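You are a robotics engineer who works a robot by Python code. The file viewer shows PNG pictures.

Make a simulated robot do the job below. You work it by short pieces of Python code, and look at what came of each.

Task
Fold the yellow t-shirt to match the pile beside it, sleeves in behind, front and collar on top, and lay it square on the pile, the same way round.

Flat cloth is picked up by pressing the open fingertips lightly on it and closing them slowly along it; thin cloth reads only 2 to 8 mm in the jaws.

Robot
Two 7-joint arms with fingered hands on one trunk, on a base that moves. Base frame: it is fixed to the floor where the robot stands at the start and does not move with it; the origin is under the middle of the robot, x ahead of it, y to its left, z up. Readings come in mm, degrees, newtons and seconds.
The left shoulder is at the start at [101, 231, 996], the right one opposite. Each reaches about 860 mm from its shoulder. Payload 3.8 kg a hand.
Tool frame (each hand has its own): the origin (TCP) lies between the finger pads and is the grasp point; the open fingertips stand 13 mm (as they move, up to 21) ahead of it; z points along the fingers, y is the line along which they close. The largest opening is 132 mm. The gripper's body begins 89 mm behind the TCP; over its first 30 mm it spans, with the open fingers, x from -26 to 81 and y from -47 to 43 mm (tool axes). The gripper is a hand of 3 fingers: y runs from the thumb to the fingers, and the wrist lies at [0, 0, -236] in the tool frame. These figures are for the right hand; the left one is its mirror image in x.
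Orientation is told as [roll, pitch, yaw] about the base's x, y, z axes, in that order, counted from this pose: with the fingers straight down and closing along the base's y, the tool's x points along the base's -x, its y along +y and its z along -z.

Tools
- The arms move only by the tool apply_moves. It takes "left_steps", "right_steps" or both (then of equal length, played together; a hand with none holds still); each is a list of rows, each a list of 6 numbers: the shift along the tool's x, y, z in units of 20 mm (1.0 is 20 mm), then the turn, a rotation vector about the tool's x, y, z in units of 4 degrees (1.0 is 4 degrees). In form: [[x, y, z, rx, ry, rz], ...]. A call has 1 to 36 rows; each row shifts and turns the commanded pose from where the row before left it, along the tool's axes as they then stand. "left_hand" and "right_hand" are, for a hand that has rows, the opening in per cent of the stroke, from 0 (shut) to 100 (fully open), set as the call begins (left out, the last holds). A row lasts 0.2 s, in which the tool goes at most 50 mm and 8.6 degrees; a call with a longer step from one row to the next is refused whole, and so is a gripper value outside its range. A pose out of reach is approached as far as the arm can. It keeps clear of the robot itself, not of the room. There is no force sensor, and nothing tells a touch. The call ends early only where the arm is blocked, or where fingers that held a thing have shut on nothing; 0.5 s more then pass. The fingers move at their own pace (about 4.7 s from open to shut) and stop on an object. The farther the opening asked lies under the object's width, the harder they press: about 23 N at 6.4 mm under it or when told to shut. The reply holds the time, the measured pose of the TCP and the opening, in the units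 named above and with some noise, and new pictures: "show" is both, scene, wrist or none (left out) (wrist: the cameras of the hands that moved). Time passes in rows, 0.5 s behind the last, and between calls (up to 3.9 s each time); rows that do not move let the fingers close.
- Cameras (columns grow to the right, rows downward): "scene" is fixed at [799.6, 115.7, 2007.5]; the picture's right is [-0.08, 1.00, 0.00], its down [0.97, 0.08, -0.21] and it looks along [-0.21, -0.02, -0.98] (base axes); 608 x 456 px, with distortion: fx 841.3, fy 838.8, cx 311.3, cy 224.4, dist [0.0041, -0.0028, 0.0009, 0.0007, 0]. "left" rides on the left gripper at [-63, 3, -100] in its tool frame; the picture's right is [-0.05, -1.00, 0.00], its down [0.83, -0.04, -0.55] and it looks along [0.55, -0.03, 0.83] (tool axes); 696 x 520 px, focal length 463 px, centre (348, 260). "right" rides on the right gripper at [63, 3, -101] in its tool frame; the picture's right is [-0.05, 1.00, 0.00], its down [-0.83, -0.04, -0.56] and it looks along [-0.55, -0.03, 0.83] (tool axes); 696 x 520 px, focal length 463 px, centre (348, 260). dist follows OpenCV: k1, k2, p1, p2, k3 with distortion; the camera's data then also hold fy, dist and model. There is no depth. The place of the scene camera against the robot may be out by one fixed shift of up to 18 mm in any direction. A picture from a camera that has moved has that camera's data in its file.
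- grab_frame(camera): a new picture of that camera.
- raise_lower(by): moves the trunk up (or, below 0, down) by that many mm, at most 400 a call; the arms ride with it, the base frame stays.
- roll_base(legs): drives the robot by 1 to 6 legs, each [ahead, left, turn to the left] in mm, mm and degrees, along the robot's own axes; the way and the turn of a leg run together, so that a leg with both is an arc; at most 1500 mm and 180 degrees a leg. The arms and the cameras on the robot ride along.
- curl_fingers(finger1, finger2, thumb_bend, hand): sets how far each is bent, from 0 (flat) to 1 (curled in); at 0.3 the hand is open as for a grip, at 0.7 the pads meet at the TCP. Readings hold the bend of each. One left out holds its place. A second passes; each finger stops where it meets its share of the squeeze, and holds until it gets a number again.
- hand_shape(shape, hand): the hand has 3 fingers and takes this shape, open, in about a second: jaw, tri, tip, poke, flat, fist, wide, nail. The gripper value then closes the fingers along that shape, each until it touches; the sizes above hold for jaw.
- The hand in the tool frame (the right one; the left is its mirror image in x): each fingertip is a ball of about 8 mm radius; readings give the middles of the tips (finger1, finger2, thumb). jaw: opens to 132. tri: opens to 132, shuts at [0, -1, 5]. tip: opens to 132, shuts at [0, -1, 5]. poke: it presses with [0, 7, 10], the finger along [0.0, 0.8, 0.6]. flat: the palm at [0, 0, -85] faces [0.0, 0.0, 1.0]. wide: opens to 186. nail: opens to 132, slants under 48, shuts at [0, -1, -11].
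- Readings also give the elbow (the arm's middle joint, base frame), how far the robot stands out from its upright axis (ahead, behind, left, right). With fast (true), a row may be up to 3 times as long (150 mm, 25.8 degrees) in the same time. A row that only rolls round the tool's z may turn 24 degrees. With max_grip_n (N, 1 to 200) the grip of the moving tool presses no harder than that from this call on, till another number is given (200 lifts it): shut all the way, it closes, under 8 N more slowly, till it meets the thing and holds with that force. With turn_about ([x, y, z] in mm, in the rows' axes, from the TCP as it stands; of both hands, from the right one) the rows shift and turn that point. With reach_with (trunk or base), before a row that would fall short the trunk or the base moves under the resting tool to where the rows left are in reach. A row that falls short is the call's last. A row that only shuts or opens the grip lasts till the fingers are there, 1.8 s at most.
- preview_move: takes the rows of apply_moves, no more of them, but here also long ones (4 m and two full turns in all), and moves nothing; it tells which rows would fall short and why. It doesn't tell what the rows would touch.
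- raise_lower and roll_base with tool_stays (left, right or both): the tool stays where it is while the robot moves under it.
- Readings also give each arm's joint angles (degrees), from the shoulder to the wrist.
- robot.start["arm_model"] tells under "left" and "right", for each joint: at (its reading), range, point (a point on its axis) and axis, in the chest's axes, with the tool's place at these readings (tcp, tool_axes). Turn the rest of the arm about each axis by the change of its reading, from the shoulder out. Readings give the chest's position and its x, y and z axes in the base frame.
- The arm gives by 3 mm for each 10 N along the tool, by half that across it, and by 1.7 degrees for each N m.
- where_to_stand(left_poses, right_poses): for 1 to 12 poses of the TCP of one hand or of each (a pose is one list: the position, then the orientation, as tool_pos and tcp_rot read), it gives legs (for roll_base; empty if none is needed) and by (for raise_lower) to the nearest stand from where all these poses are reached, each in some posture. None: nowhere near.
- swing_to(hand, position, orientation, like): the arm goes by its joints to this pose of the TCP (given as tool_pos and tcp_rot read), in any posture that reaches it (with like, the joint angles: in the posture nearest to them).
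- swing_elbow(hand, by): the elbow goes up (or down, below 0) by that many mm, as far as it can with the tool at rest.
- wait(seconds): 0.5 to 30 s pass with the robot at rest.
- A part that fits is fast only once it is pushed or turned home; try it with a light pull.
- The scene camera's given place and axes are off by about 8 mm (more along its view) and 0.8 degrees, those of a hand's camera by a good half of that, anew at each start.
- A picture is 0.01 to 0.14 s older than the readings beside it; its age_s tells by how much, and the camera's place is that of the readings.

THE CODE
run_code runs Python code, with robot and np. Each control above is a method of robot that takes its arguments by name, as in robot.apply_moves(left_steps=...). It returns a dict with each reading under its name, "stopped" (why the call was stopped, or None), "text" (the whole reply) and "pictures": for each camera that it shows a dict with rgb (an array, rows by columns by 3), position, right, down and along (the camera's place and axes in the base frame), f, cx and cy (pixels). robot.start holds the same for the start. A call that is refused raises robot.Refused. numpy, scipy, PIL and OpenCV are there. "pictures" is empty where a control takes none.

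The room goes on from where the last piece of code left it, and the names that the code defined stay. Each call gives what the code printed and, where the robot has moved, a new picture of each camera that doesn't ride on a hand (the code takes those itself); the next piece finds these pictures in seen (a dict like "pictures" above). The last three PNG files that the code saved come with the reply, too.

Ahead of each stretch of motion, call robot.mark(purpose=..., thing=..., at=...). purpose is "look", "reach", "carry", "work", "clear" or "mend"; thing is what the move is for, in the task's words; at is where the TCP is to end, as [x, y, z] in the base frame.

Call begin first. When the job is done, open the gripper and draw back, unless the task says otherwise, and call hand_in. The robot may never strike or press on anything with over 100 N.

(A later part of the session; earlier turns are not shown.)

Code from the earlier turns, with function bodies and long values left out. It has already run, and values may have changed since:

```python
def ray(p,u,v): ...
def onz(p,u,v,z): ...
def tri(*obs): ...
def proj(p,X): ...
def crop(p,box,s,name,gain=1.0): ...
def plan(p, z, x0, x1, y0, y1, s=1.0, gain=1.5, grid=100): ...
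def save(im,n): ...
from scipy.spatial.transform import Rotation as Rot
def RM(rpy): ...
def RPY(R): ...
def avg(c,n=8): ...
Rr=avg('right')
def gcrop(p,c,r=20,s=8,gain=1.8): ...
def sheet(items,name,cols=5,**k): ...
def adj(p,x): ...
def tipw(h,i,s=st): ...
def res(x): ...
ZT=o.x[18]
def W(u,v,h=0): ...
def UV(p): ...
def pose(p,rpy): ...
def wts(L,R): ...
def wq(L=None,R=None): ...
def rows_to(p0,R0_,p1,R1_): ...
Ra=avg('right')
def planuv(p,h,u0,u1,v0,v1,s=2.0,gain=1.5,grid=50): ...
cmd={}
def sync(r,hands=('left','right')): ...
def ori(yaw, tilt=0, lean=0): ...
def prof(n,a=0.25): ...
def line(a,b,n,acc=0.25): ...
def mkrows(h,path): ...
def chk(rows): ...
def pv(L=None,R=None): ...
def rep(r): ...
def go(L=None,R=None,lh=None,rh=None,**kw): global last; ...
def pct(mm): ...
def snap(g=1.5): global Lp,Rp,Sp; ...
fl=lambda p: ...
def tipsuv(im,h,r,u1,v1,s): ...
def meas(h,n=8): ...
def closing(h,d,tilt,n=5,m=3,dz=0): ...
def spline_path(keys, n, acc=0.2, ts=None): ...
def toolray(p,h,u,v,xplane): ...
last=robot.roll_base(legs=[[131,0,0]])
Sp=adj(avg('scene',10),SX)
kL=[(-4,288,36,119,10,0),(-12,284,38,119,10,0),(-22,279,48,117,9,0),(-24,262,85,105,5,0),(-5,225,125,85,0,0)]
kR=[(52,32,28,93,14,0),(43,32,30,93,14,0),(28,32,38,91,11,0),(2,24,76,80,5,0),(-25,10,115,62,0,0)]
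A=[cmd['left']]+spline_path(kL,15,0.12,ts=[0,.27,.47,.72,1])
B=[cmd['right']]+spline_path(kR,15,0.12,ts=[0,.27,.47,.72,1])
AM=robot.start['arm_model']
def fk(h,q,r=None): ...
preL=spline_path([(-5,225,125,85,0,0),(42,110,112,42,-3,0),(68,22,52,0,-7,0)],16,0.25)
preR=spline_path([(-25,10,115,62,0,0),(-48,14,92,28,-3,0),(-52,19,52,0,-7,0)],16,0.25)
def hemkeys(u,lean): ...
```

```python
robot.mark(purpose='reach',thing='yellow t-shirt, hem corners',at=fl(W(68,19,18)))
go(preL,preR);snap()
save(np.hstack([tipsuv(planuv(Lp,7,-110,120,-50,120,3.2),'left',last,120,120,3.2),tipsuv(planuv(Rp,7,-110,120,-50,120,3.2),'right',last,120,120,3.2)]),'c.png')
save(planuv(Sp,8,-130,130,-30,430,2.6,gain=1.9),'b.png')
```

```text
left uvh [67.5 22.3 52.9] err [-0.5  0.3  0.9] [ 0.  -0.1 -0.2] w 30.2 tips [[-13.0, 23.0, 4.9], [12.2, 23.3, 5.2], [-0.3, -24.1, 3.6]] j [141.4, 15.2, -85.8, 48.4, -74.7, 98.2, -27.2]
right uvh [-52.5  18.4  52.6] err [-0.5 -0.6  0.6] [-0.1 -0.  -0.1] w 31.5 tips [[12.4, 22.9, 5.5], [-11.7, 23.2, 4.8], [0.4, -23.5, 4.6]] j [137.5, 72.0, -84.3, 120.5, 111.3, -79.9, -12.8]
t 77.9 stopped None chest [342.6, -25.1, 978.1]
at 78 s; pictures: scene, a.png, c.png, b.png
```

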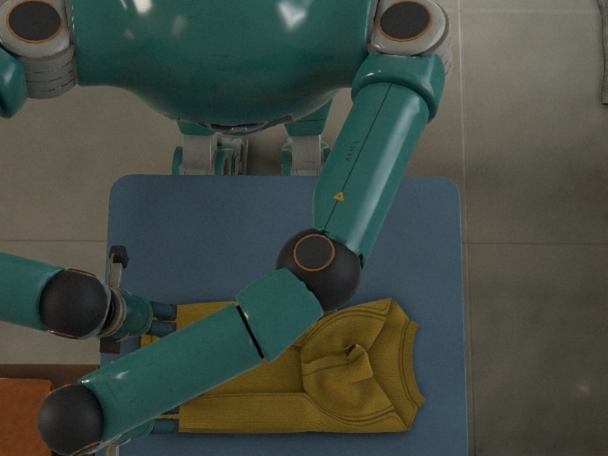

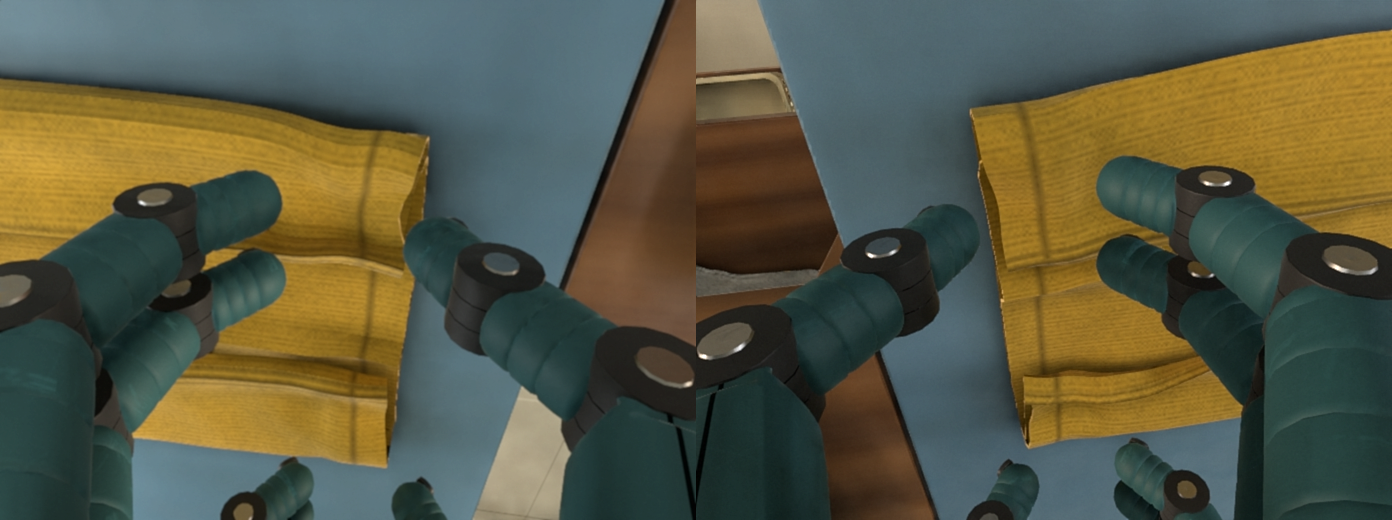

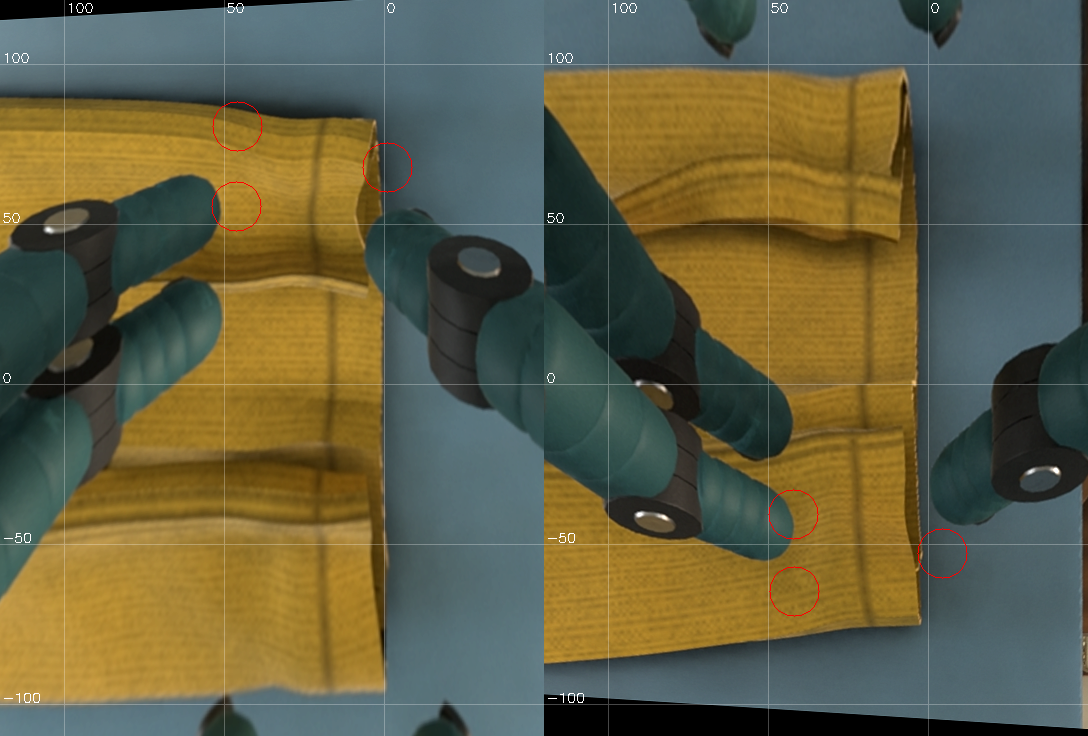

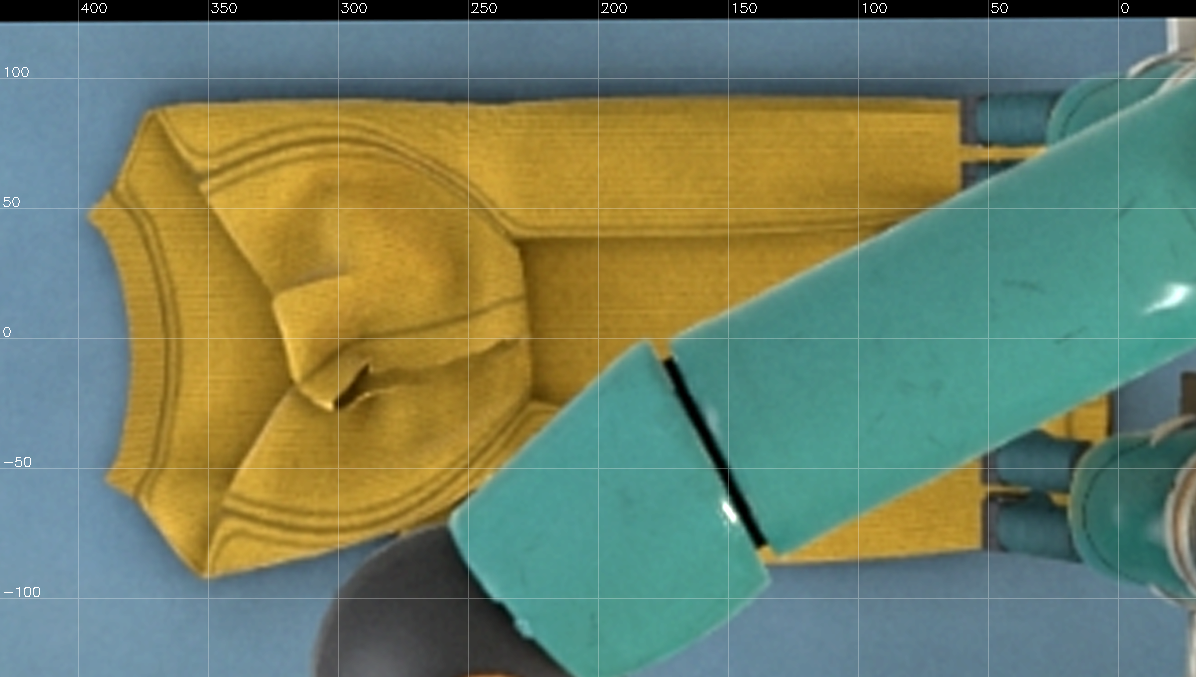

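```python
gL=(W(63,18.5,15),ori(0,-8.5));gR=(W(-51,19,15),ori(0,-8.5))
A=line(cmd['left'],gL,6,0.4);B=line(cmd['right'],gR,6,0.4)
if pv(A,B): go(A,B);snap()
```

```text
L 6 (np.float64(10.2), np.float64(0.4))
R 6 (np.float64(10.1), np.float64(0.4))
every row is in reach
left fingertips at the last pose, as now bent (base frame): [[853.0, -74.0, 813.0], [829.0, -75.0, 813.0], [844.0, -121.0, 807.0]]
right fingertips at the last pose, as now bent (base frame): [[715.0, -84.0, 813.0], [739.0, -82.0, 813.0], [731.0, -129.0, 807.0]]
left uvh [62.9 18.1 18.9] err [-0.1 -0.4  3.9] [-0.4 -0.4  0. ] w 30.2 tips [[-13.0, 23.0, 4.9], [12.2, 23.3, 5.2], [0.4, -23.6, 3.7]] j [138.8, 14.0, -87.2, 50.2, -76.3, 95.7, -25.1]
right uvh [-51.4  17.7  18.6] err [-0.4 -1.3  3.6] [-0.2 -0.1 -0.1] w 31.9 tips [[12.4, 22.9, 5.5], [-11.7, 23.2, 4.8], [0.4, -23.9, 3.3]] j [132.9, 72.4, -85.3, 122.4, 106.8, -75.7, -12.6]
t 79.5 stopped None chest [341.8, -25.0, 978.3]
at 79 s; pictures: scene, a.png
```

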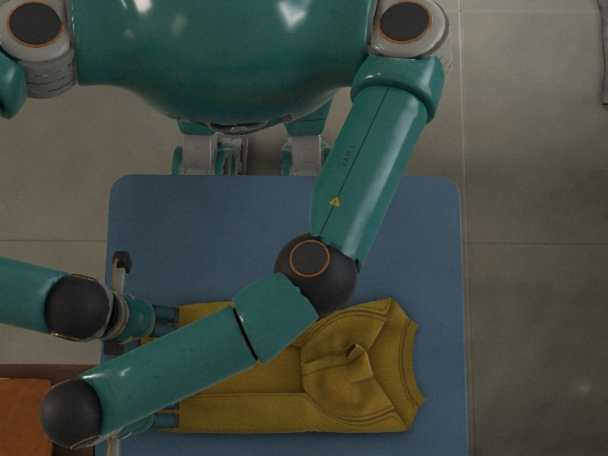

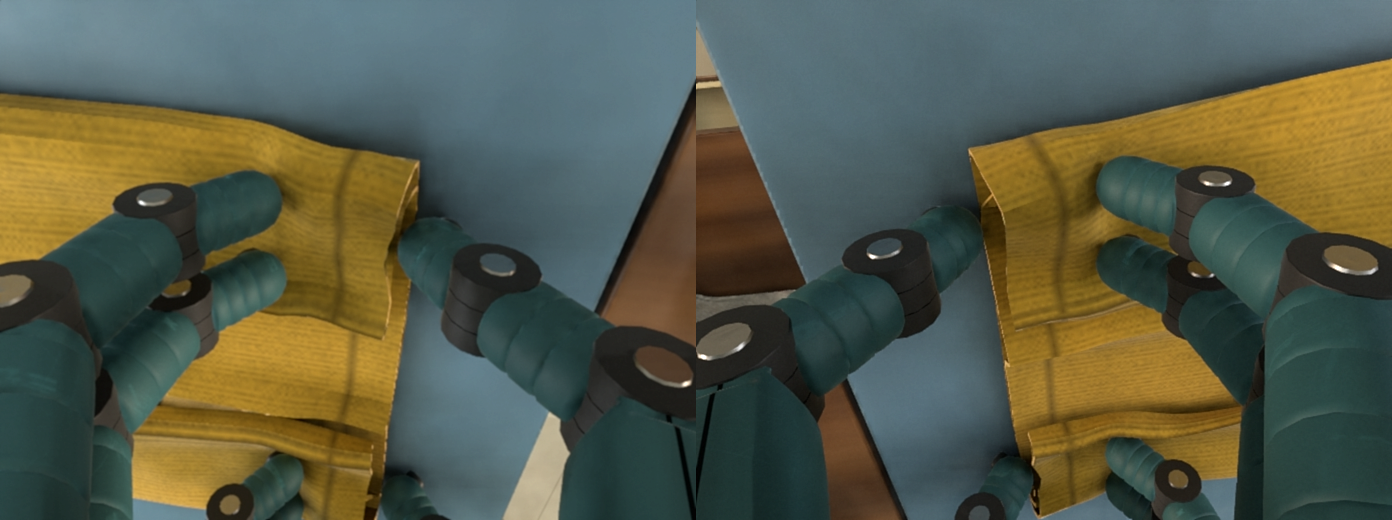

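```python
go(closing('left',15,0,n=4,m=3),closing('right',15,0,n=4,m=3),0,0)
snap();save(np.clip(np.hstack([Lp['rgb'],Rp['rgb']])*1.5,0,255).astype(np.uint8),'b.png')
def hemkeys(u0,u1,v0,lean):
    K=[(34,15,-8.5,0),(60,56,-5,.15),(113,102,1,.5),(178,124,8,.8),(235,102,14,1),(285,68,19,1),(315,50,22,1)]
    return [(u0+(u1-u0)*i/6,v0 if i==0 else v,h,0,t,l*lean) for i,(v,h,t,l) in enumerate(K)]
FL=spline_path(hemkeys(63,56,33.5,0),28,0.15);FR=spline_path(hemkeys(-51,-58,34,-16),28,0.15)
if pv(FL,FR):
    robot.mark(purpose='work',thing='yellow t-shirt: fold the hem up to the collar',at=fl(FL[-1][0]))
    go(FL[:11],FR[:11]);snap()
```

```text
left uvh [62.6 34.  18.6] err [-0.4  0.5  3.6] [-0.1 -0.2  0. ] w 0.0 tips [[-12.8, 6.1, 6.0], [11.6, 6.9, 5.8], [0.1, -13.6, 5.1]] j [138.4, 17.4, -87.3, 55.0, -76.3, 95.5, -23.8]
right uvh [-52.   34.1  16.8] err [-1.   0.1  1.8] [ 0.2  0.  -0.1] w 8.2 tips [[12.1, 8.0, 2.5], [-12.3, 8.1, 3.5], [-0.2, -6.5, 0.7]] j [132.9, 69.8, -85.0, 121.7, 106.3, -75.1, -10.6]
t 81.4 stopped None chest [341.8, -24.8, 978.2]
L 28 (np.float64(19.0), np.float64(1.8))
R 28 (np.float64(19.0), np.float64(2.3))
every row is in reach
left fingertips at the last pose, as now bent (base frame): [[826.0, 202.0, 842.0], [802.0, 201.0, 841.0], [815.0, 184.0, 850.0]]
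right fingertips at the last pose, as now bent (base frame): [[689.0, 193.0, 841.0], [712.0, 197.0, 847.0], [701.0, 182.0, 851.0]]
left uvh [ 59.5 128.2 110.4] err [-0.9  0.1  1. ] [ 0.1 -0.3  0.1] w 0.0 tips [[-11.4, 5.2, 4.6], [12.3, 4.9, 4.9], [0.0, -10.7, 3.8]] j [141.1, 43.1, -80.6, 77.9, -70.0, 94.3, -23.1]
right uvh [-54.7 127.7 109.1] err [-1.  -0.4 -0.3] [ 0.1 -0.   0. ] w 5.3 tips [[12.0, 7.1, 3.8], [-11.8, 7.0, 3.5], [-0.2, -6.5, 0.7]] j [150.5, 47.6, -84.1, 108.8, 109.8, -88.8, 2.0]
t 84.1 stopped None chest [342.4, -24.9, 977.1]
at 84 s; pictures: scene, b.png, a.png
```

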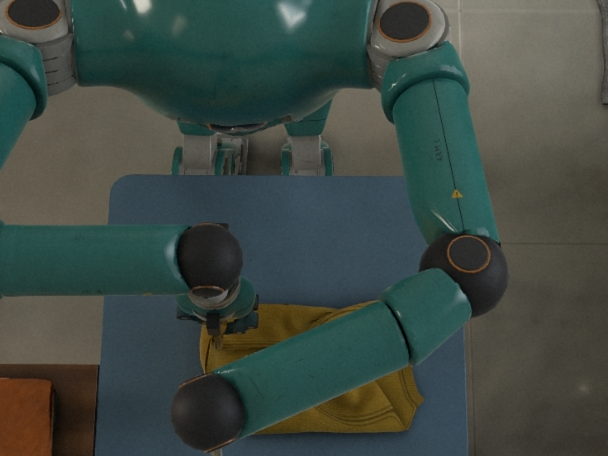

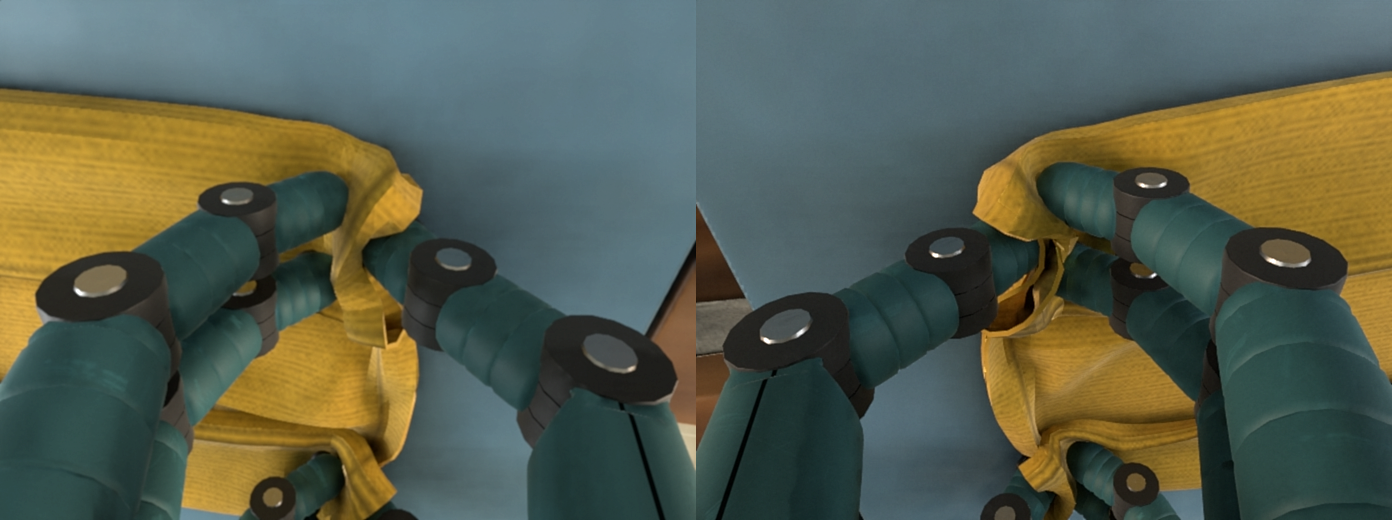

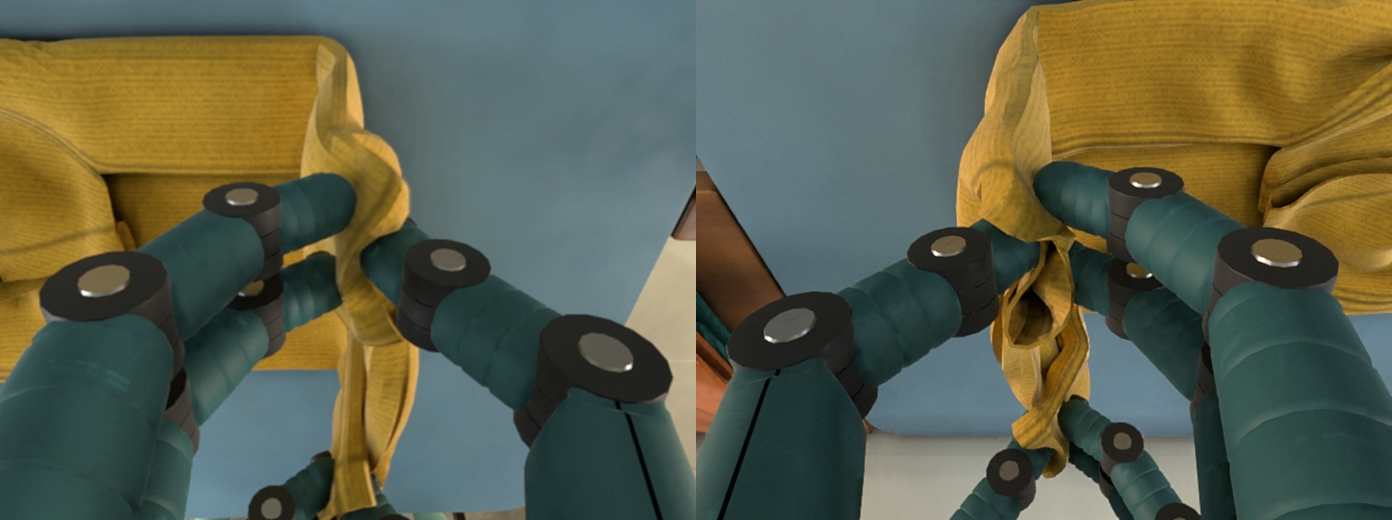

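```python
go(FL[11:],FR[11:]);snap()
save(planuv(Sp,14,-130,130,130,430,3.4,gain=1.9),'b.png')
save(np.hstack([planuv(Lp,12,-120,130,160,420,2.5),planuv(Rp,12,-120,130,160,420,2.5)]),'c.png')
```

```text
left uvh [ 55.7 315.5  50.2] err [-0.3  0.5  0.2] [ 0.1  0.  -0.1] w 0.0 tips [[-11.4, 5.2, 4.6], [12.3, 4.9, 4.9], [0.0, -10.7, 3.8]] j [120.3, 80.7, -73.9, 98.4, -63.4, 78.0, -45.1]
right uvh [-58.  315.2  50.6] err [-0.   0.2  0.6] [ 0.  -0.3 -0. ] w 4.9 tips [[12.0, 7.1, 3.8], [-11.8, 7.0, 3.5], [-0.2, -6.5, 0.7]] j [154.0, -2.9, -92.5, 57.4, 105.0, -101.1, -5.8]
t 88.0 stopped None chest [342.2, -25.0, 978.6]
at 88 s; pictures: scene, a.png, b.png, c.png
```

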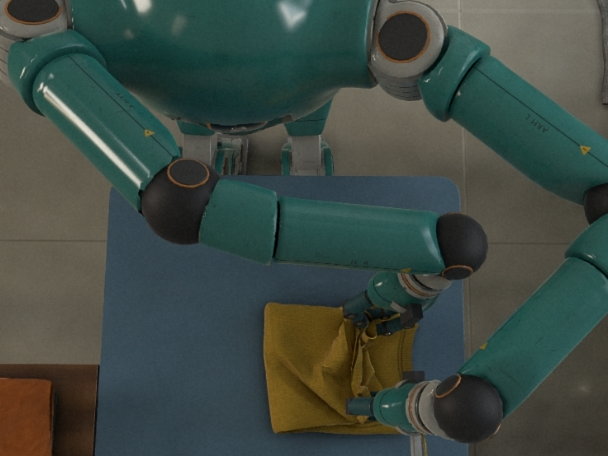

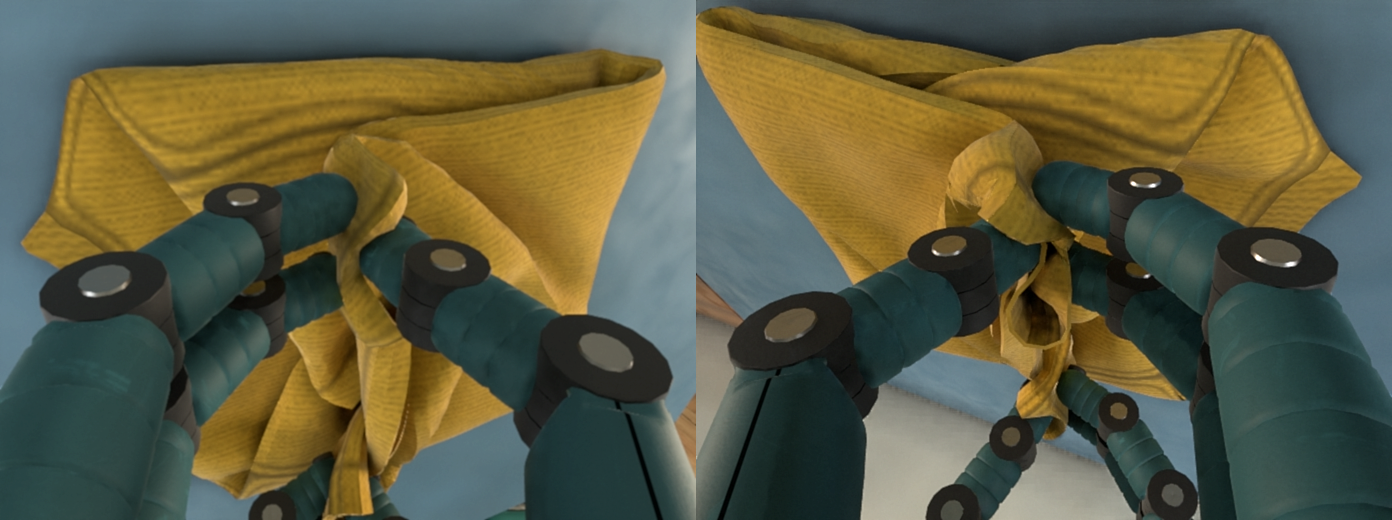

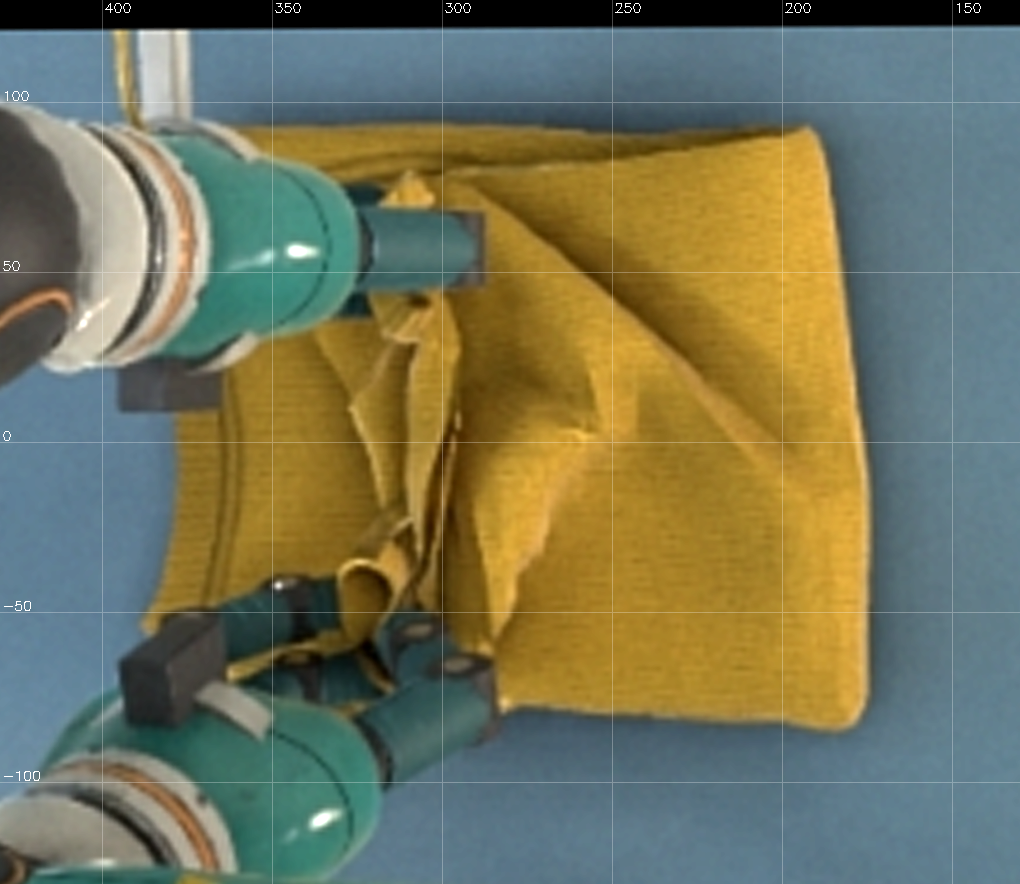

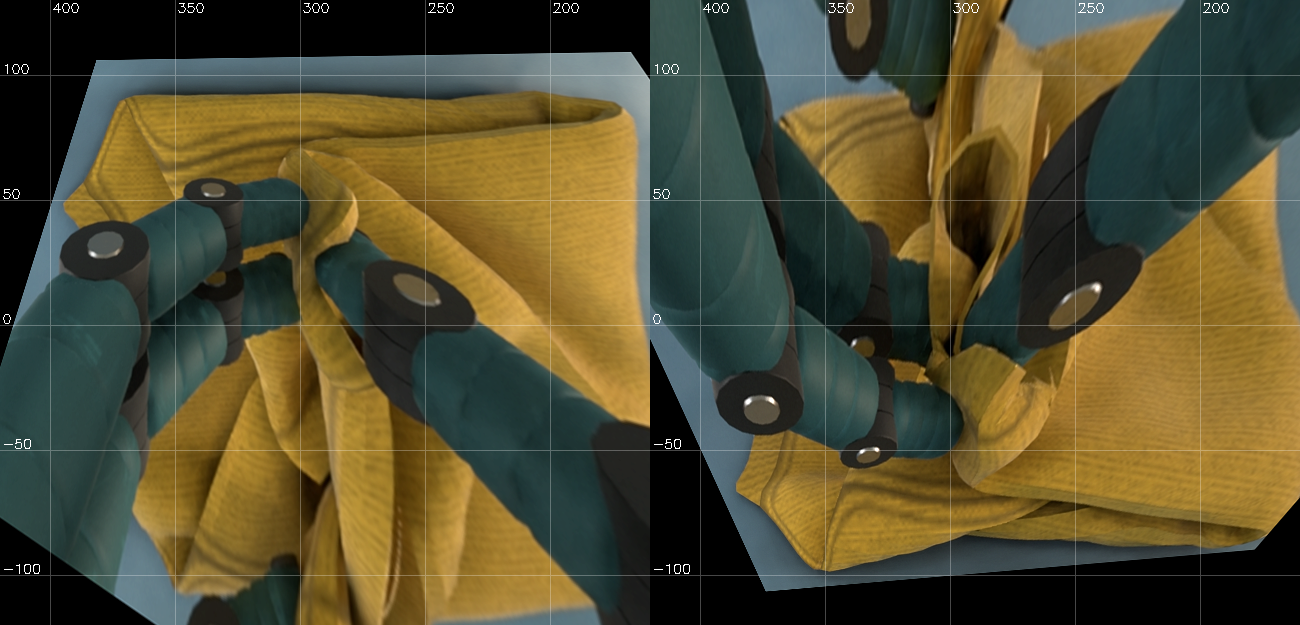

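```python
A=spline_path([(56,315,50,0,22,0),(60,326,45,0,24,0)],5,0.3);B=spline_path([(-58,315,50,0,22,-16),(-57,339,45,0,24,-16)],5,0.3)
if pv(A,B):
    go(A,B);snap()
    save(planuv(Sp,14,-130,130,130,430,3.4,gain=1.9),'b.png')
```

```text
L 5 (np.float64(3.5), np.float64(0.5))
R 5 (np.float64(6.7), np.float64(0.5))
every row is in reach
left fingertips at the last pose, as now bent (base frame): [[829.0, 212.0, 838.0], [805.0, 210.0, 838.0], [818.0, 197.0, 846.0]]
right fingertips at the last pose, as now bent (base frame): [[689.0, 216.0, 835.0], [712.0, 220.0, 841.0], [700.0, 206.0, 846.0]]
left uvh [ 60.3 326.4  44.9] err [ 0.3  0.4 -0.1] [-0.   0.1 -0.1] w 0.0 tips [[-11.4, 5.2, 4.6], [12.2, 3.9, 4.8], [0.0, -10.7, 3.8]] j [118.2, 82.0, -73.3, 97.1, -61.7, 76.9, -48.7]
right uvh [-57.6 339.1  45.2] err [-0.6  0.1  0.2] [ 0.3 -0.1 -0.2] w 4.9 tips [[12.0, 7.1, 3.8], [-11.8, 7.0, 3.5], [-0.2, -6.5, 0.7]] j [153.5, -11.6, -93.2, 42.5, 103.8, -104.0, -12.4]
t 89.3 stopped None chest [342.2, -25.0, 978.6]
at 89 s; pictures: scene, a.png, b.png
```

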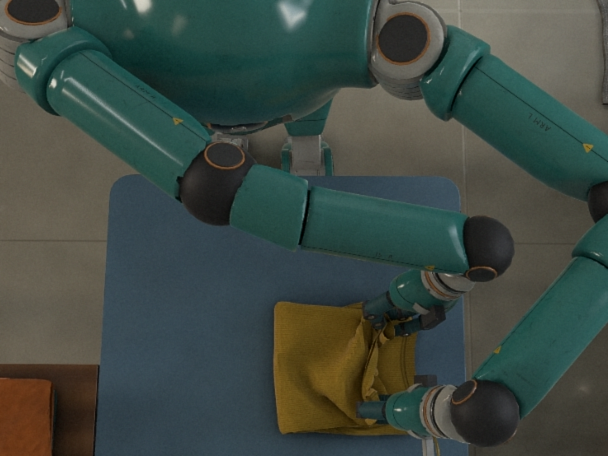

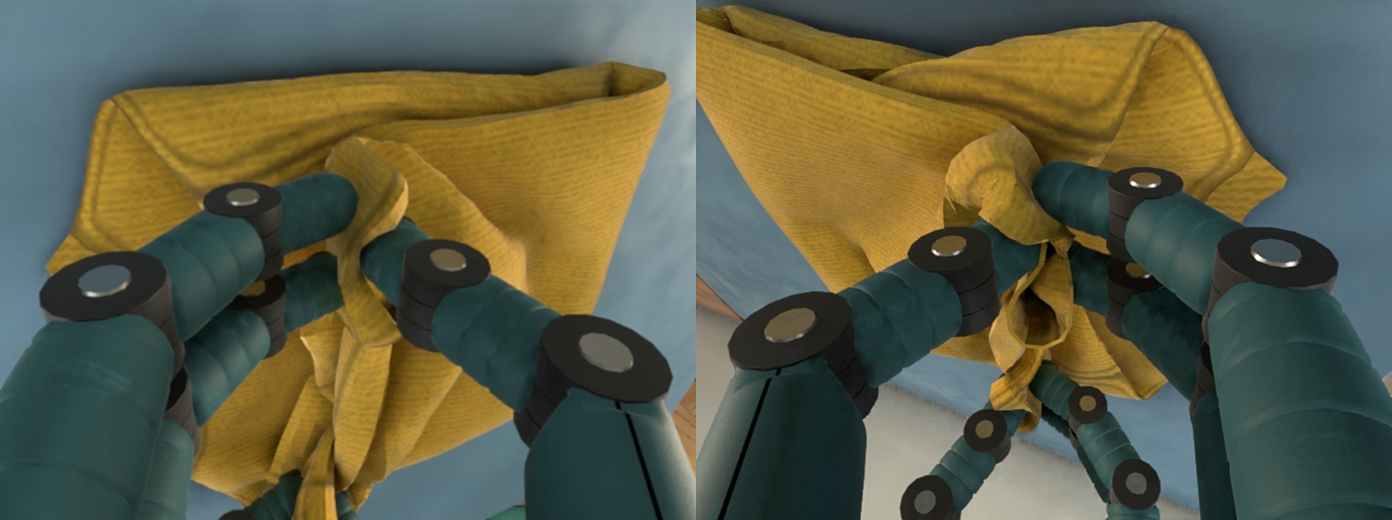

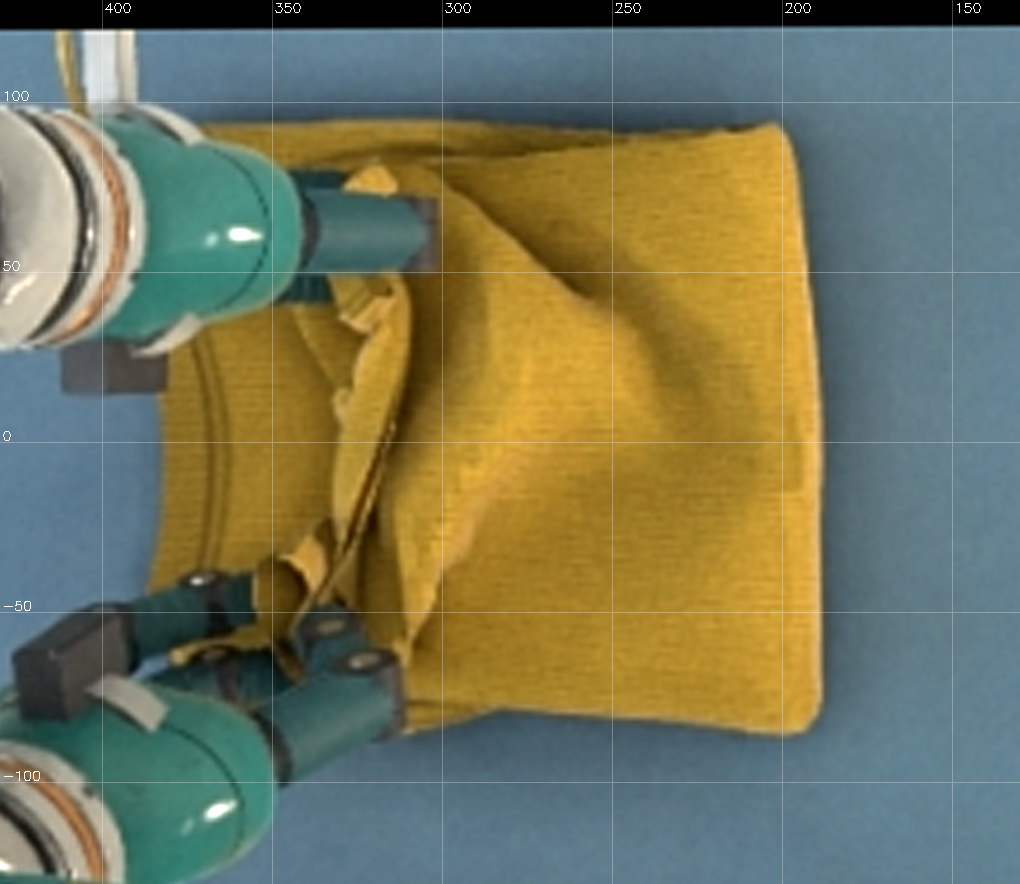

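```python
kL=[(60,326,45,0,24,0),(60,337,48,0,22,0),(60,357,52,0,15,0),(60,362,80,0,10,0),(60,320,122,0,4,0),(60,225,125,0,-6,0)]
kR=[(-57,339,45,0,24,-16),(-57,350,48,0,21,-16),(-57,368,52,0,13,-16),(-57,372,80,0,7,-16),(-57,326,122,0,2,-12),(-54,222,125,0,-6,-3)]
ts=[0,.2,.38,.52,.7,1]
A=[cmd['left']]+spline_path(kL,25,0.1,ts=ts);B=[cmd['right']]+spline_path(kR,25,0.1,ts=ts)
if pv(A,B):
    robot.mark(purpose='clear',thing='yellow t-shirt, hem',at=fl(A[-1][0]))
    go(A[:14],B[:14],pct(40),pct(40));snap();restA,restB=A[14:],B[14:]
    save(planuv(Sp,14,-130,130,130,430,3.4,gain=1.9),'b.png')
```

```text
L 26 (np.float64(17.5), np.float64(2.0))
R 26 (np.float64(18.5), np.float64(2.3))
every row is in reach
left fingertips at the last pose, as now bent (base frame): [[836.0, 114.0, 920.0], [812.0, 112.0, 920.0], [825.0, 98.0, 920.0]]
right fingertips at the last pose, as now bent (base frame): [[699.0, 103.0, 921.0], [723.0, 105.0, 922.0], [712.0, 90.0, 923.0]]
left uvh [ 59.9 361.7  81.6] err [-0.1 -0.3  1.1] [-0.2 -0.   0. ] w 40.9 tips [[-11.9, 28.6, 5.9], [12.2, 28.6, 4.8], [-0.1, -29.5, 3.8]] j [126.0, 79.8, -74.0, 94.7, -68.9, 91.5, -44.4]
right uvh [-57.4 372.3  81.1] err [-0.4  0.3  0.6] [ 0.2 -0.1 -0.1] w 40.9 tips [[11.8, 28.2, 5.0], [-11.5, 28.1, 5.3], [-0.1, -29.5, 4.2]] j [155.8, -1.9, -87.2, 54.3, 104.9, -92.2, -4.1]
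t 93.2 stopped None chest [342.1, -25.0, 978.7]
at 93 s; pictures: scene, a.png, b.png
```

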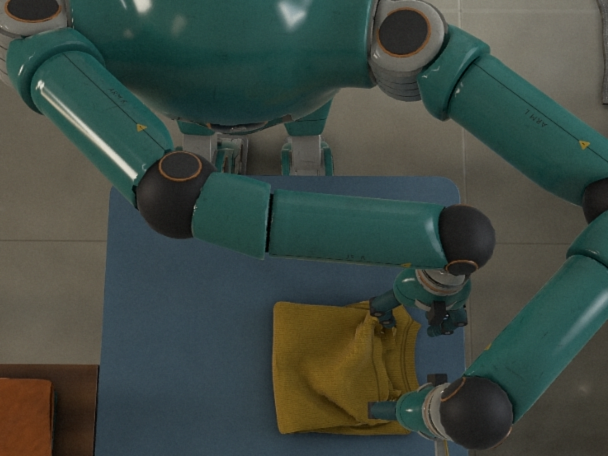

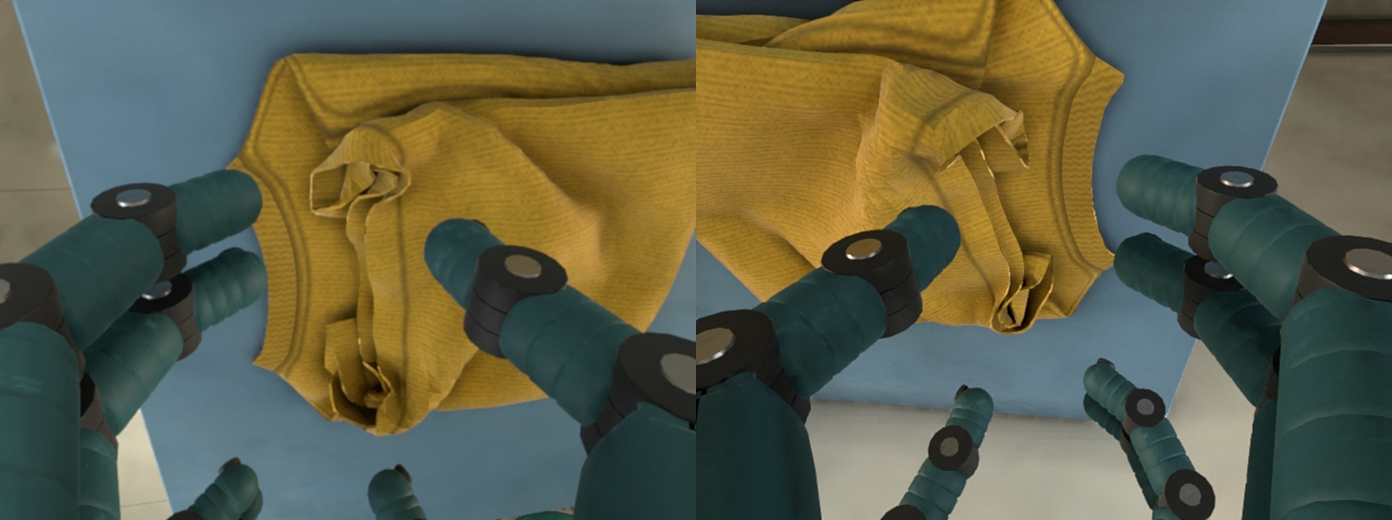

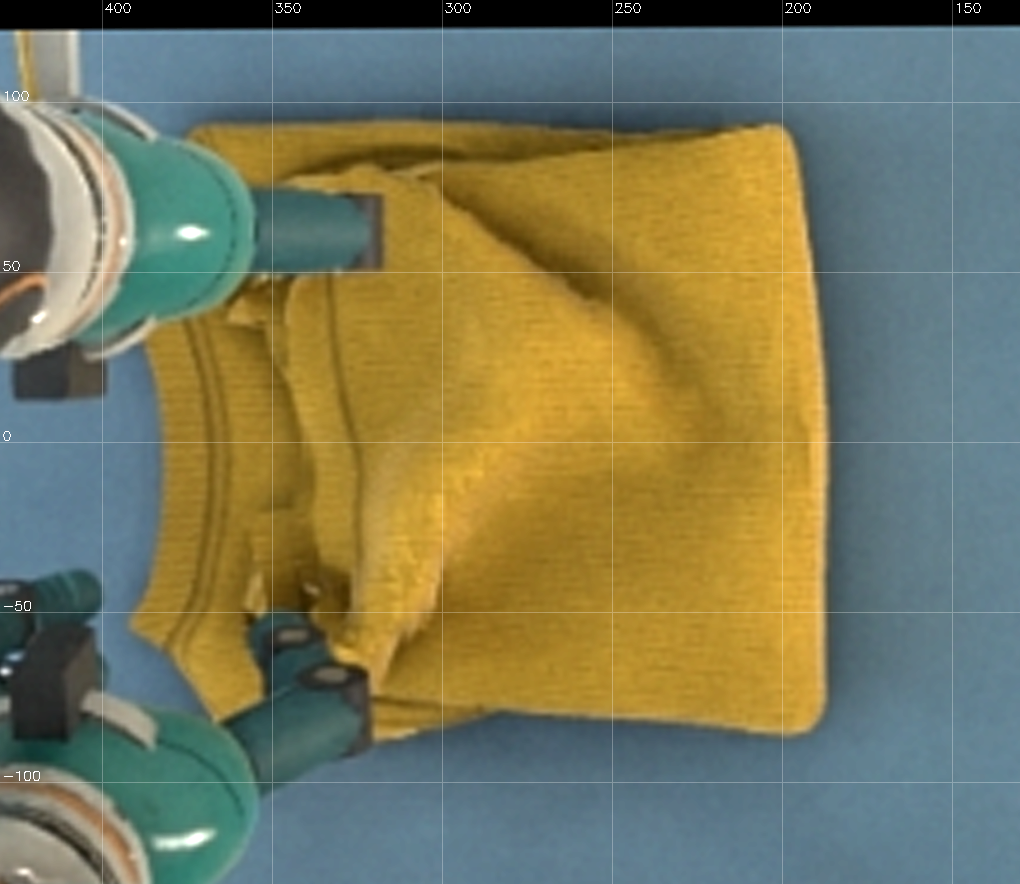

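```python
L_h,R_h=Lp,Rp
robot.mark(purpose='reach',thing='yellow t-shirt, folded end',at=fl(W(60,212,25)))
go(restA,restB);snap()
save(planuv(Sp,14,-130,130,130,430,3.4,gain=1.9),'b.png')
save(np.hstack([planuv(Lp,20,-120,130,160,420,2.5),planuv(Rp,20,-120,130,160,420,2.5)]),'c.png')
```

```text
left uvh [ 59.6 225.1 125.7] err [-0.4  0.1  0.7] [-0.1 -0.3  0.2] w 40.9 tips [[-11.9, 28.6, 5.9], [12.2, 28.6, 4.8], [-0.1, -29.5, 3.8]] j [139.7, 52.5, -78.4, 83.9, -73.8, 104.6, -26.5]
right uvh [-54.6 222.5 125.2] err [-0.6  0.5  0.2] [-0.1 -0.2 -0.1] w 40.9 tips [[11.8, 28.2, 5.0], [-11.5, 28.1, 5.3], [-0.1, -29.5, 4.2]] j [148.6, 36.2, -79.5, 92.9, 113.3, -86.2, -0.2]
t 96.1 stopped None chest [342.5, -24.8, 977.9]
at 96 s; pictures: scene, a.png, b.png, c.png
```

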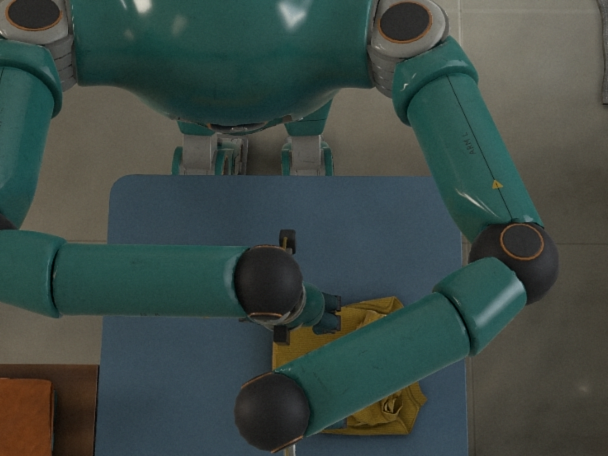

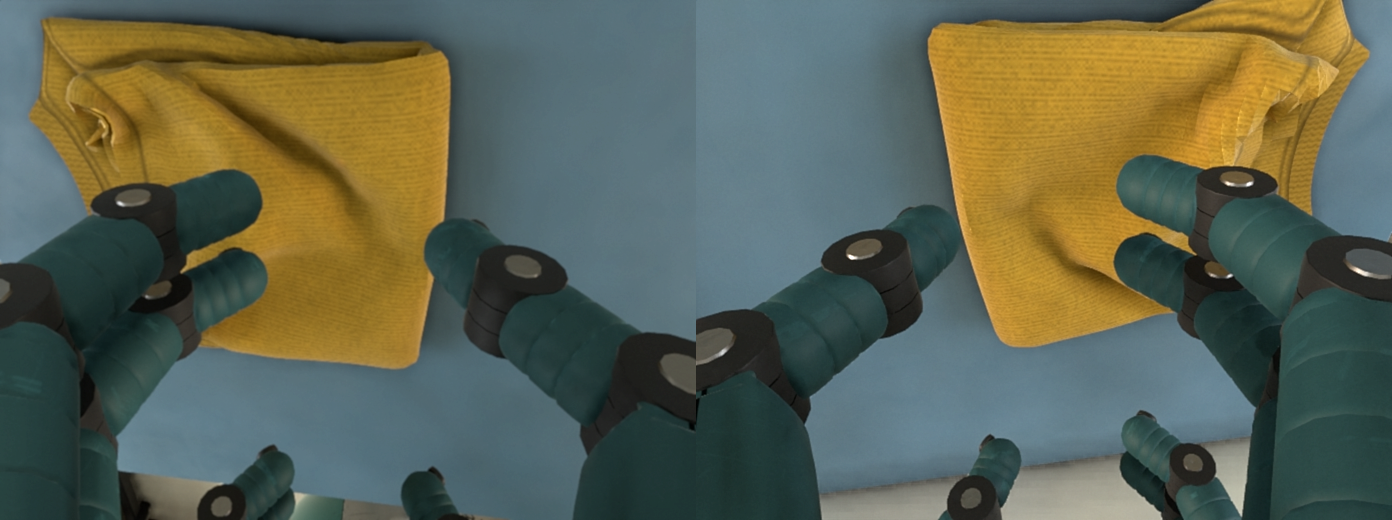

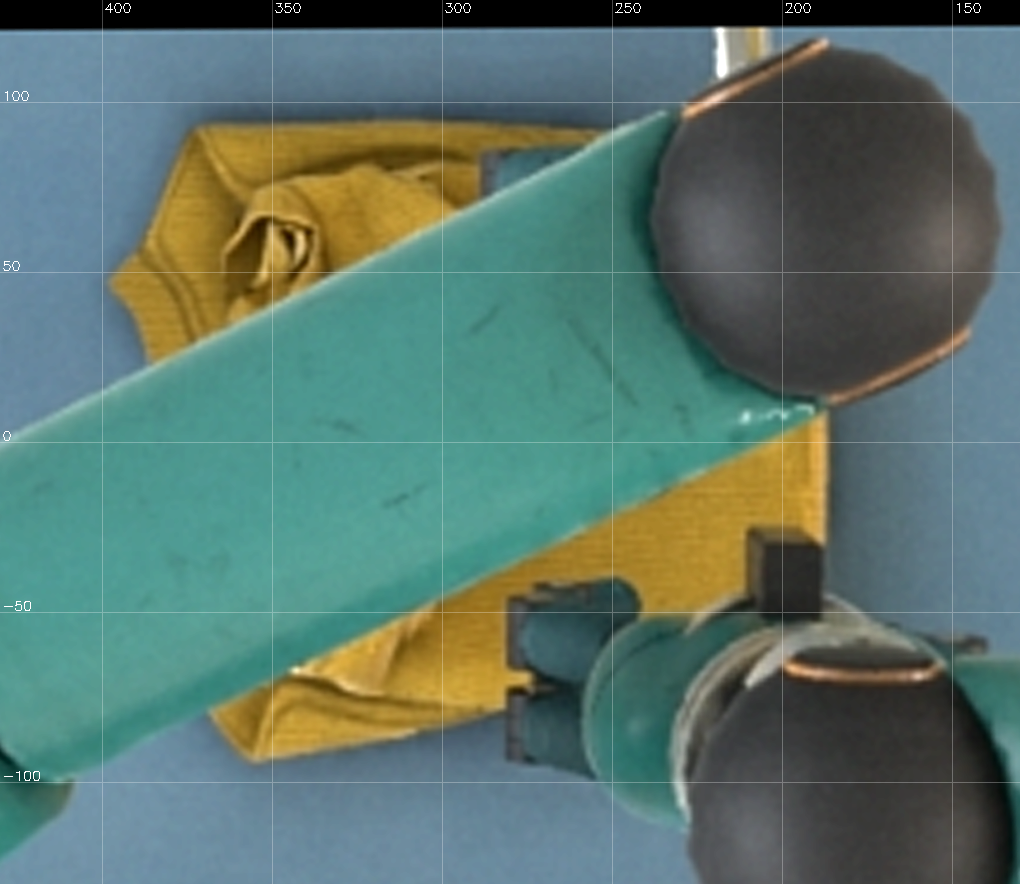

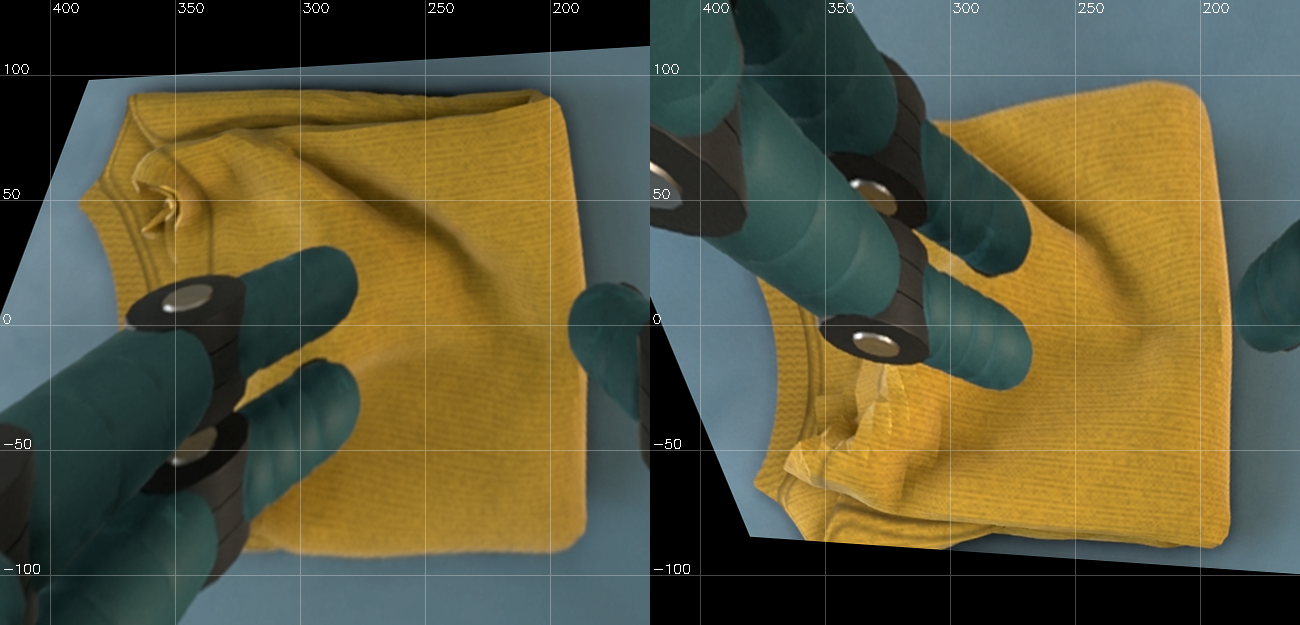

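```python
crop(Rr,(40,380,220,520),6,'a.png',1.7)
save(np.hstack([planuv(Rr,0,-50,320,-520,-200,1.8),planuv(Ra,0,-50,320,-520,-200,1.8)]),'b.png')
for h in (60,90,120,150):
    print(h,[UV(onz(Rr,*uv,ZT+h)).round().tolist()[:2] for uv in [(100,470),(119,490),(110,506),(123,512)]])
for uv in [(92,424),(115,430),(133,456),(164,512),(130,486),(160,498)]: print(uv,UV(onz(Rr,*uv,ZT)).round())
print(UV(Rr['position']))
```

```text
60 [[39.0, -301.0], [82.0, -296.0], [115.0, -321.0], [131.0, -311.0]]
90 [[-6.0, -267.0], [33.0, -263.0], [63.0, -286.0], [77.0, -276.0]]
120 [[-51.0, -234.0], [-17.0, -229.0], [10.0, -250.0], [23.0, -241.0]]
150 [[-96.0, -200.0], [-66.0, -196.0], [-42.0, -214.0], [-31.0, -207.0]]
(92, 424) [  32. -337.    0.]
(115, 430) [  47. -313.    0.]
(133, 456) [ 103. -311.    0.]
(164, 512) [ 246. -319.    0.]
(130, 486) [ 172. -343.    0.]
(160, 498) [ 207. -311.    0.]
[-419.33911477   43.60810501  365.79923339]
at 96 s; pictures: a.png, b.png
```

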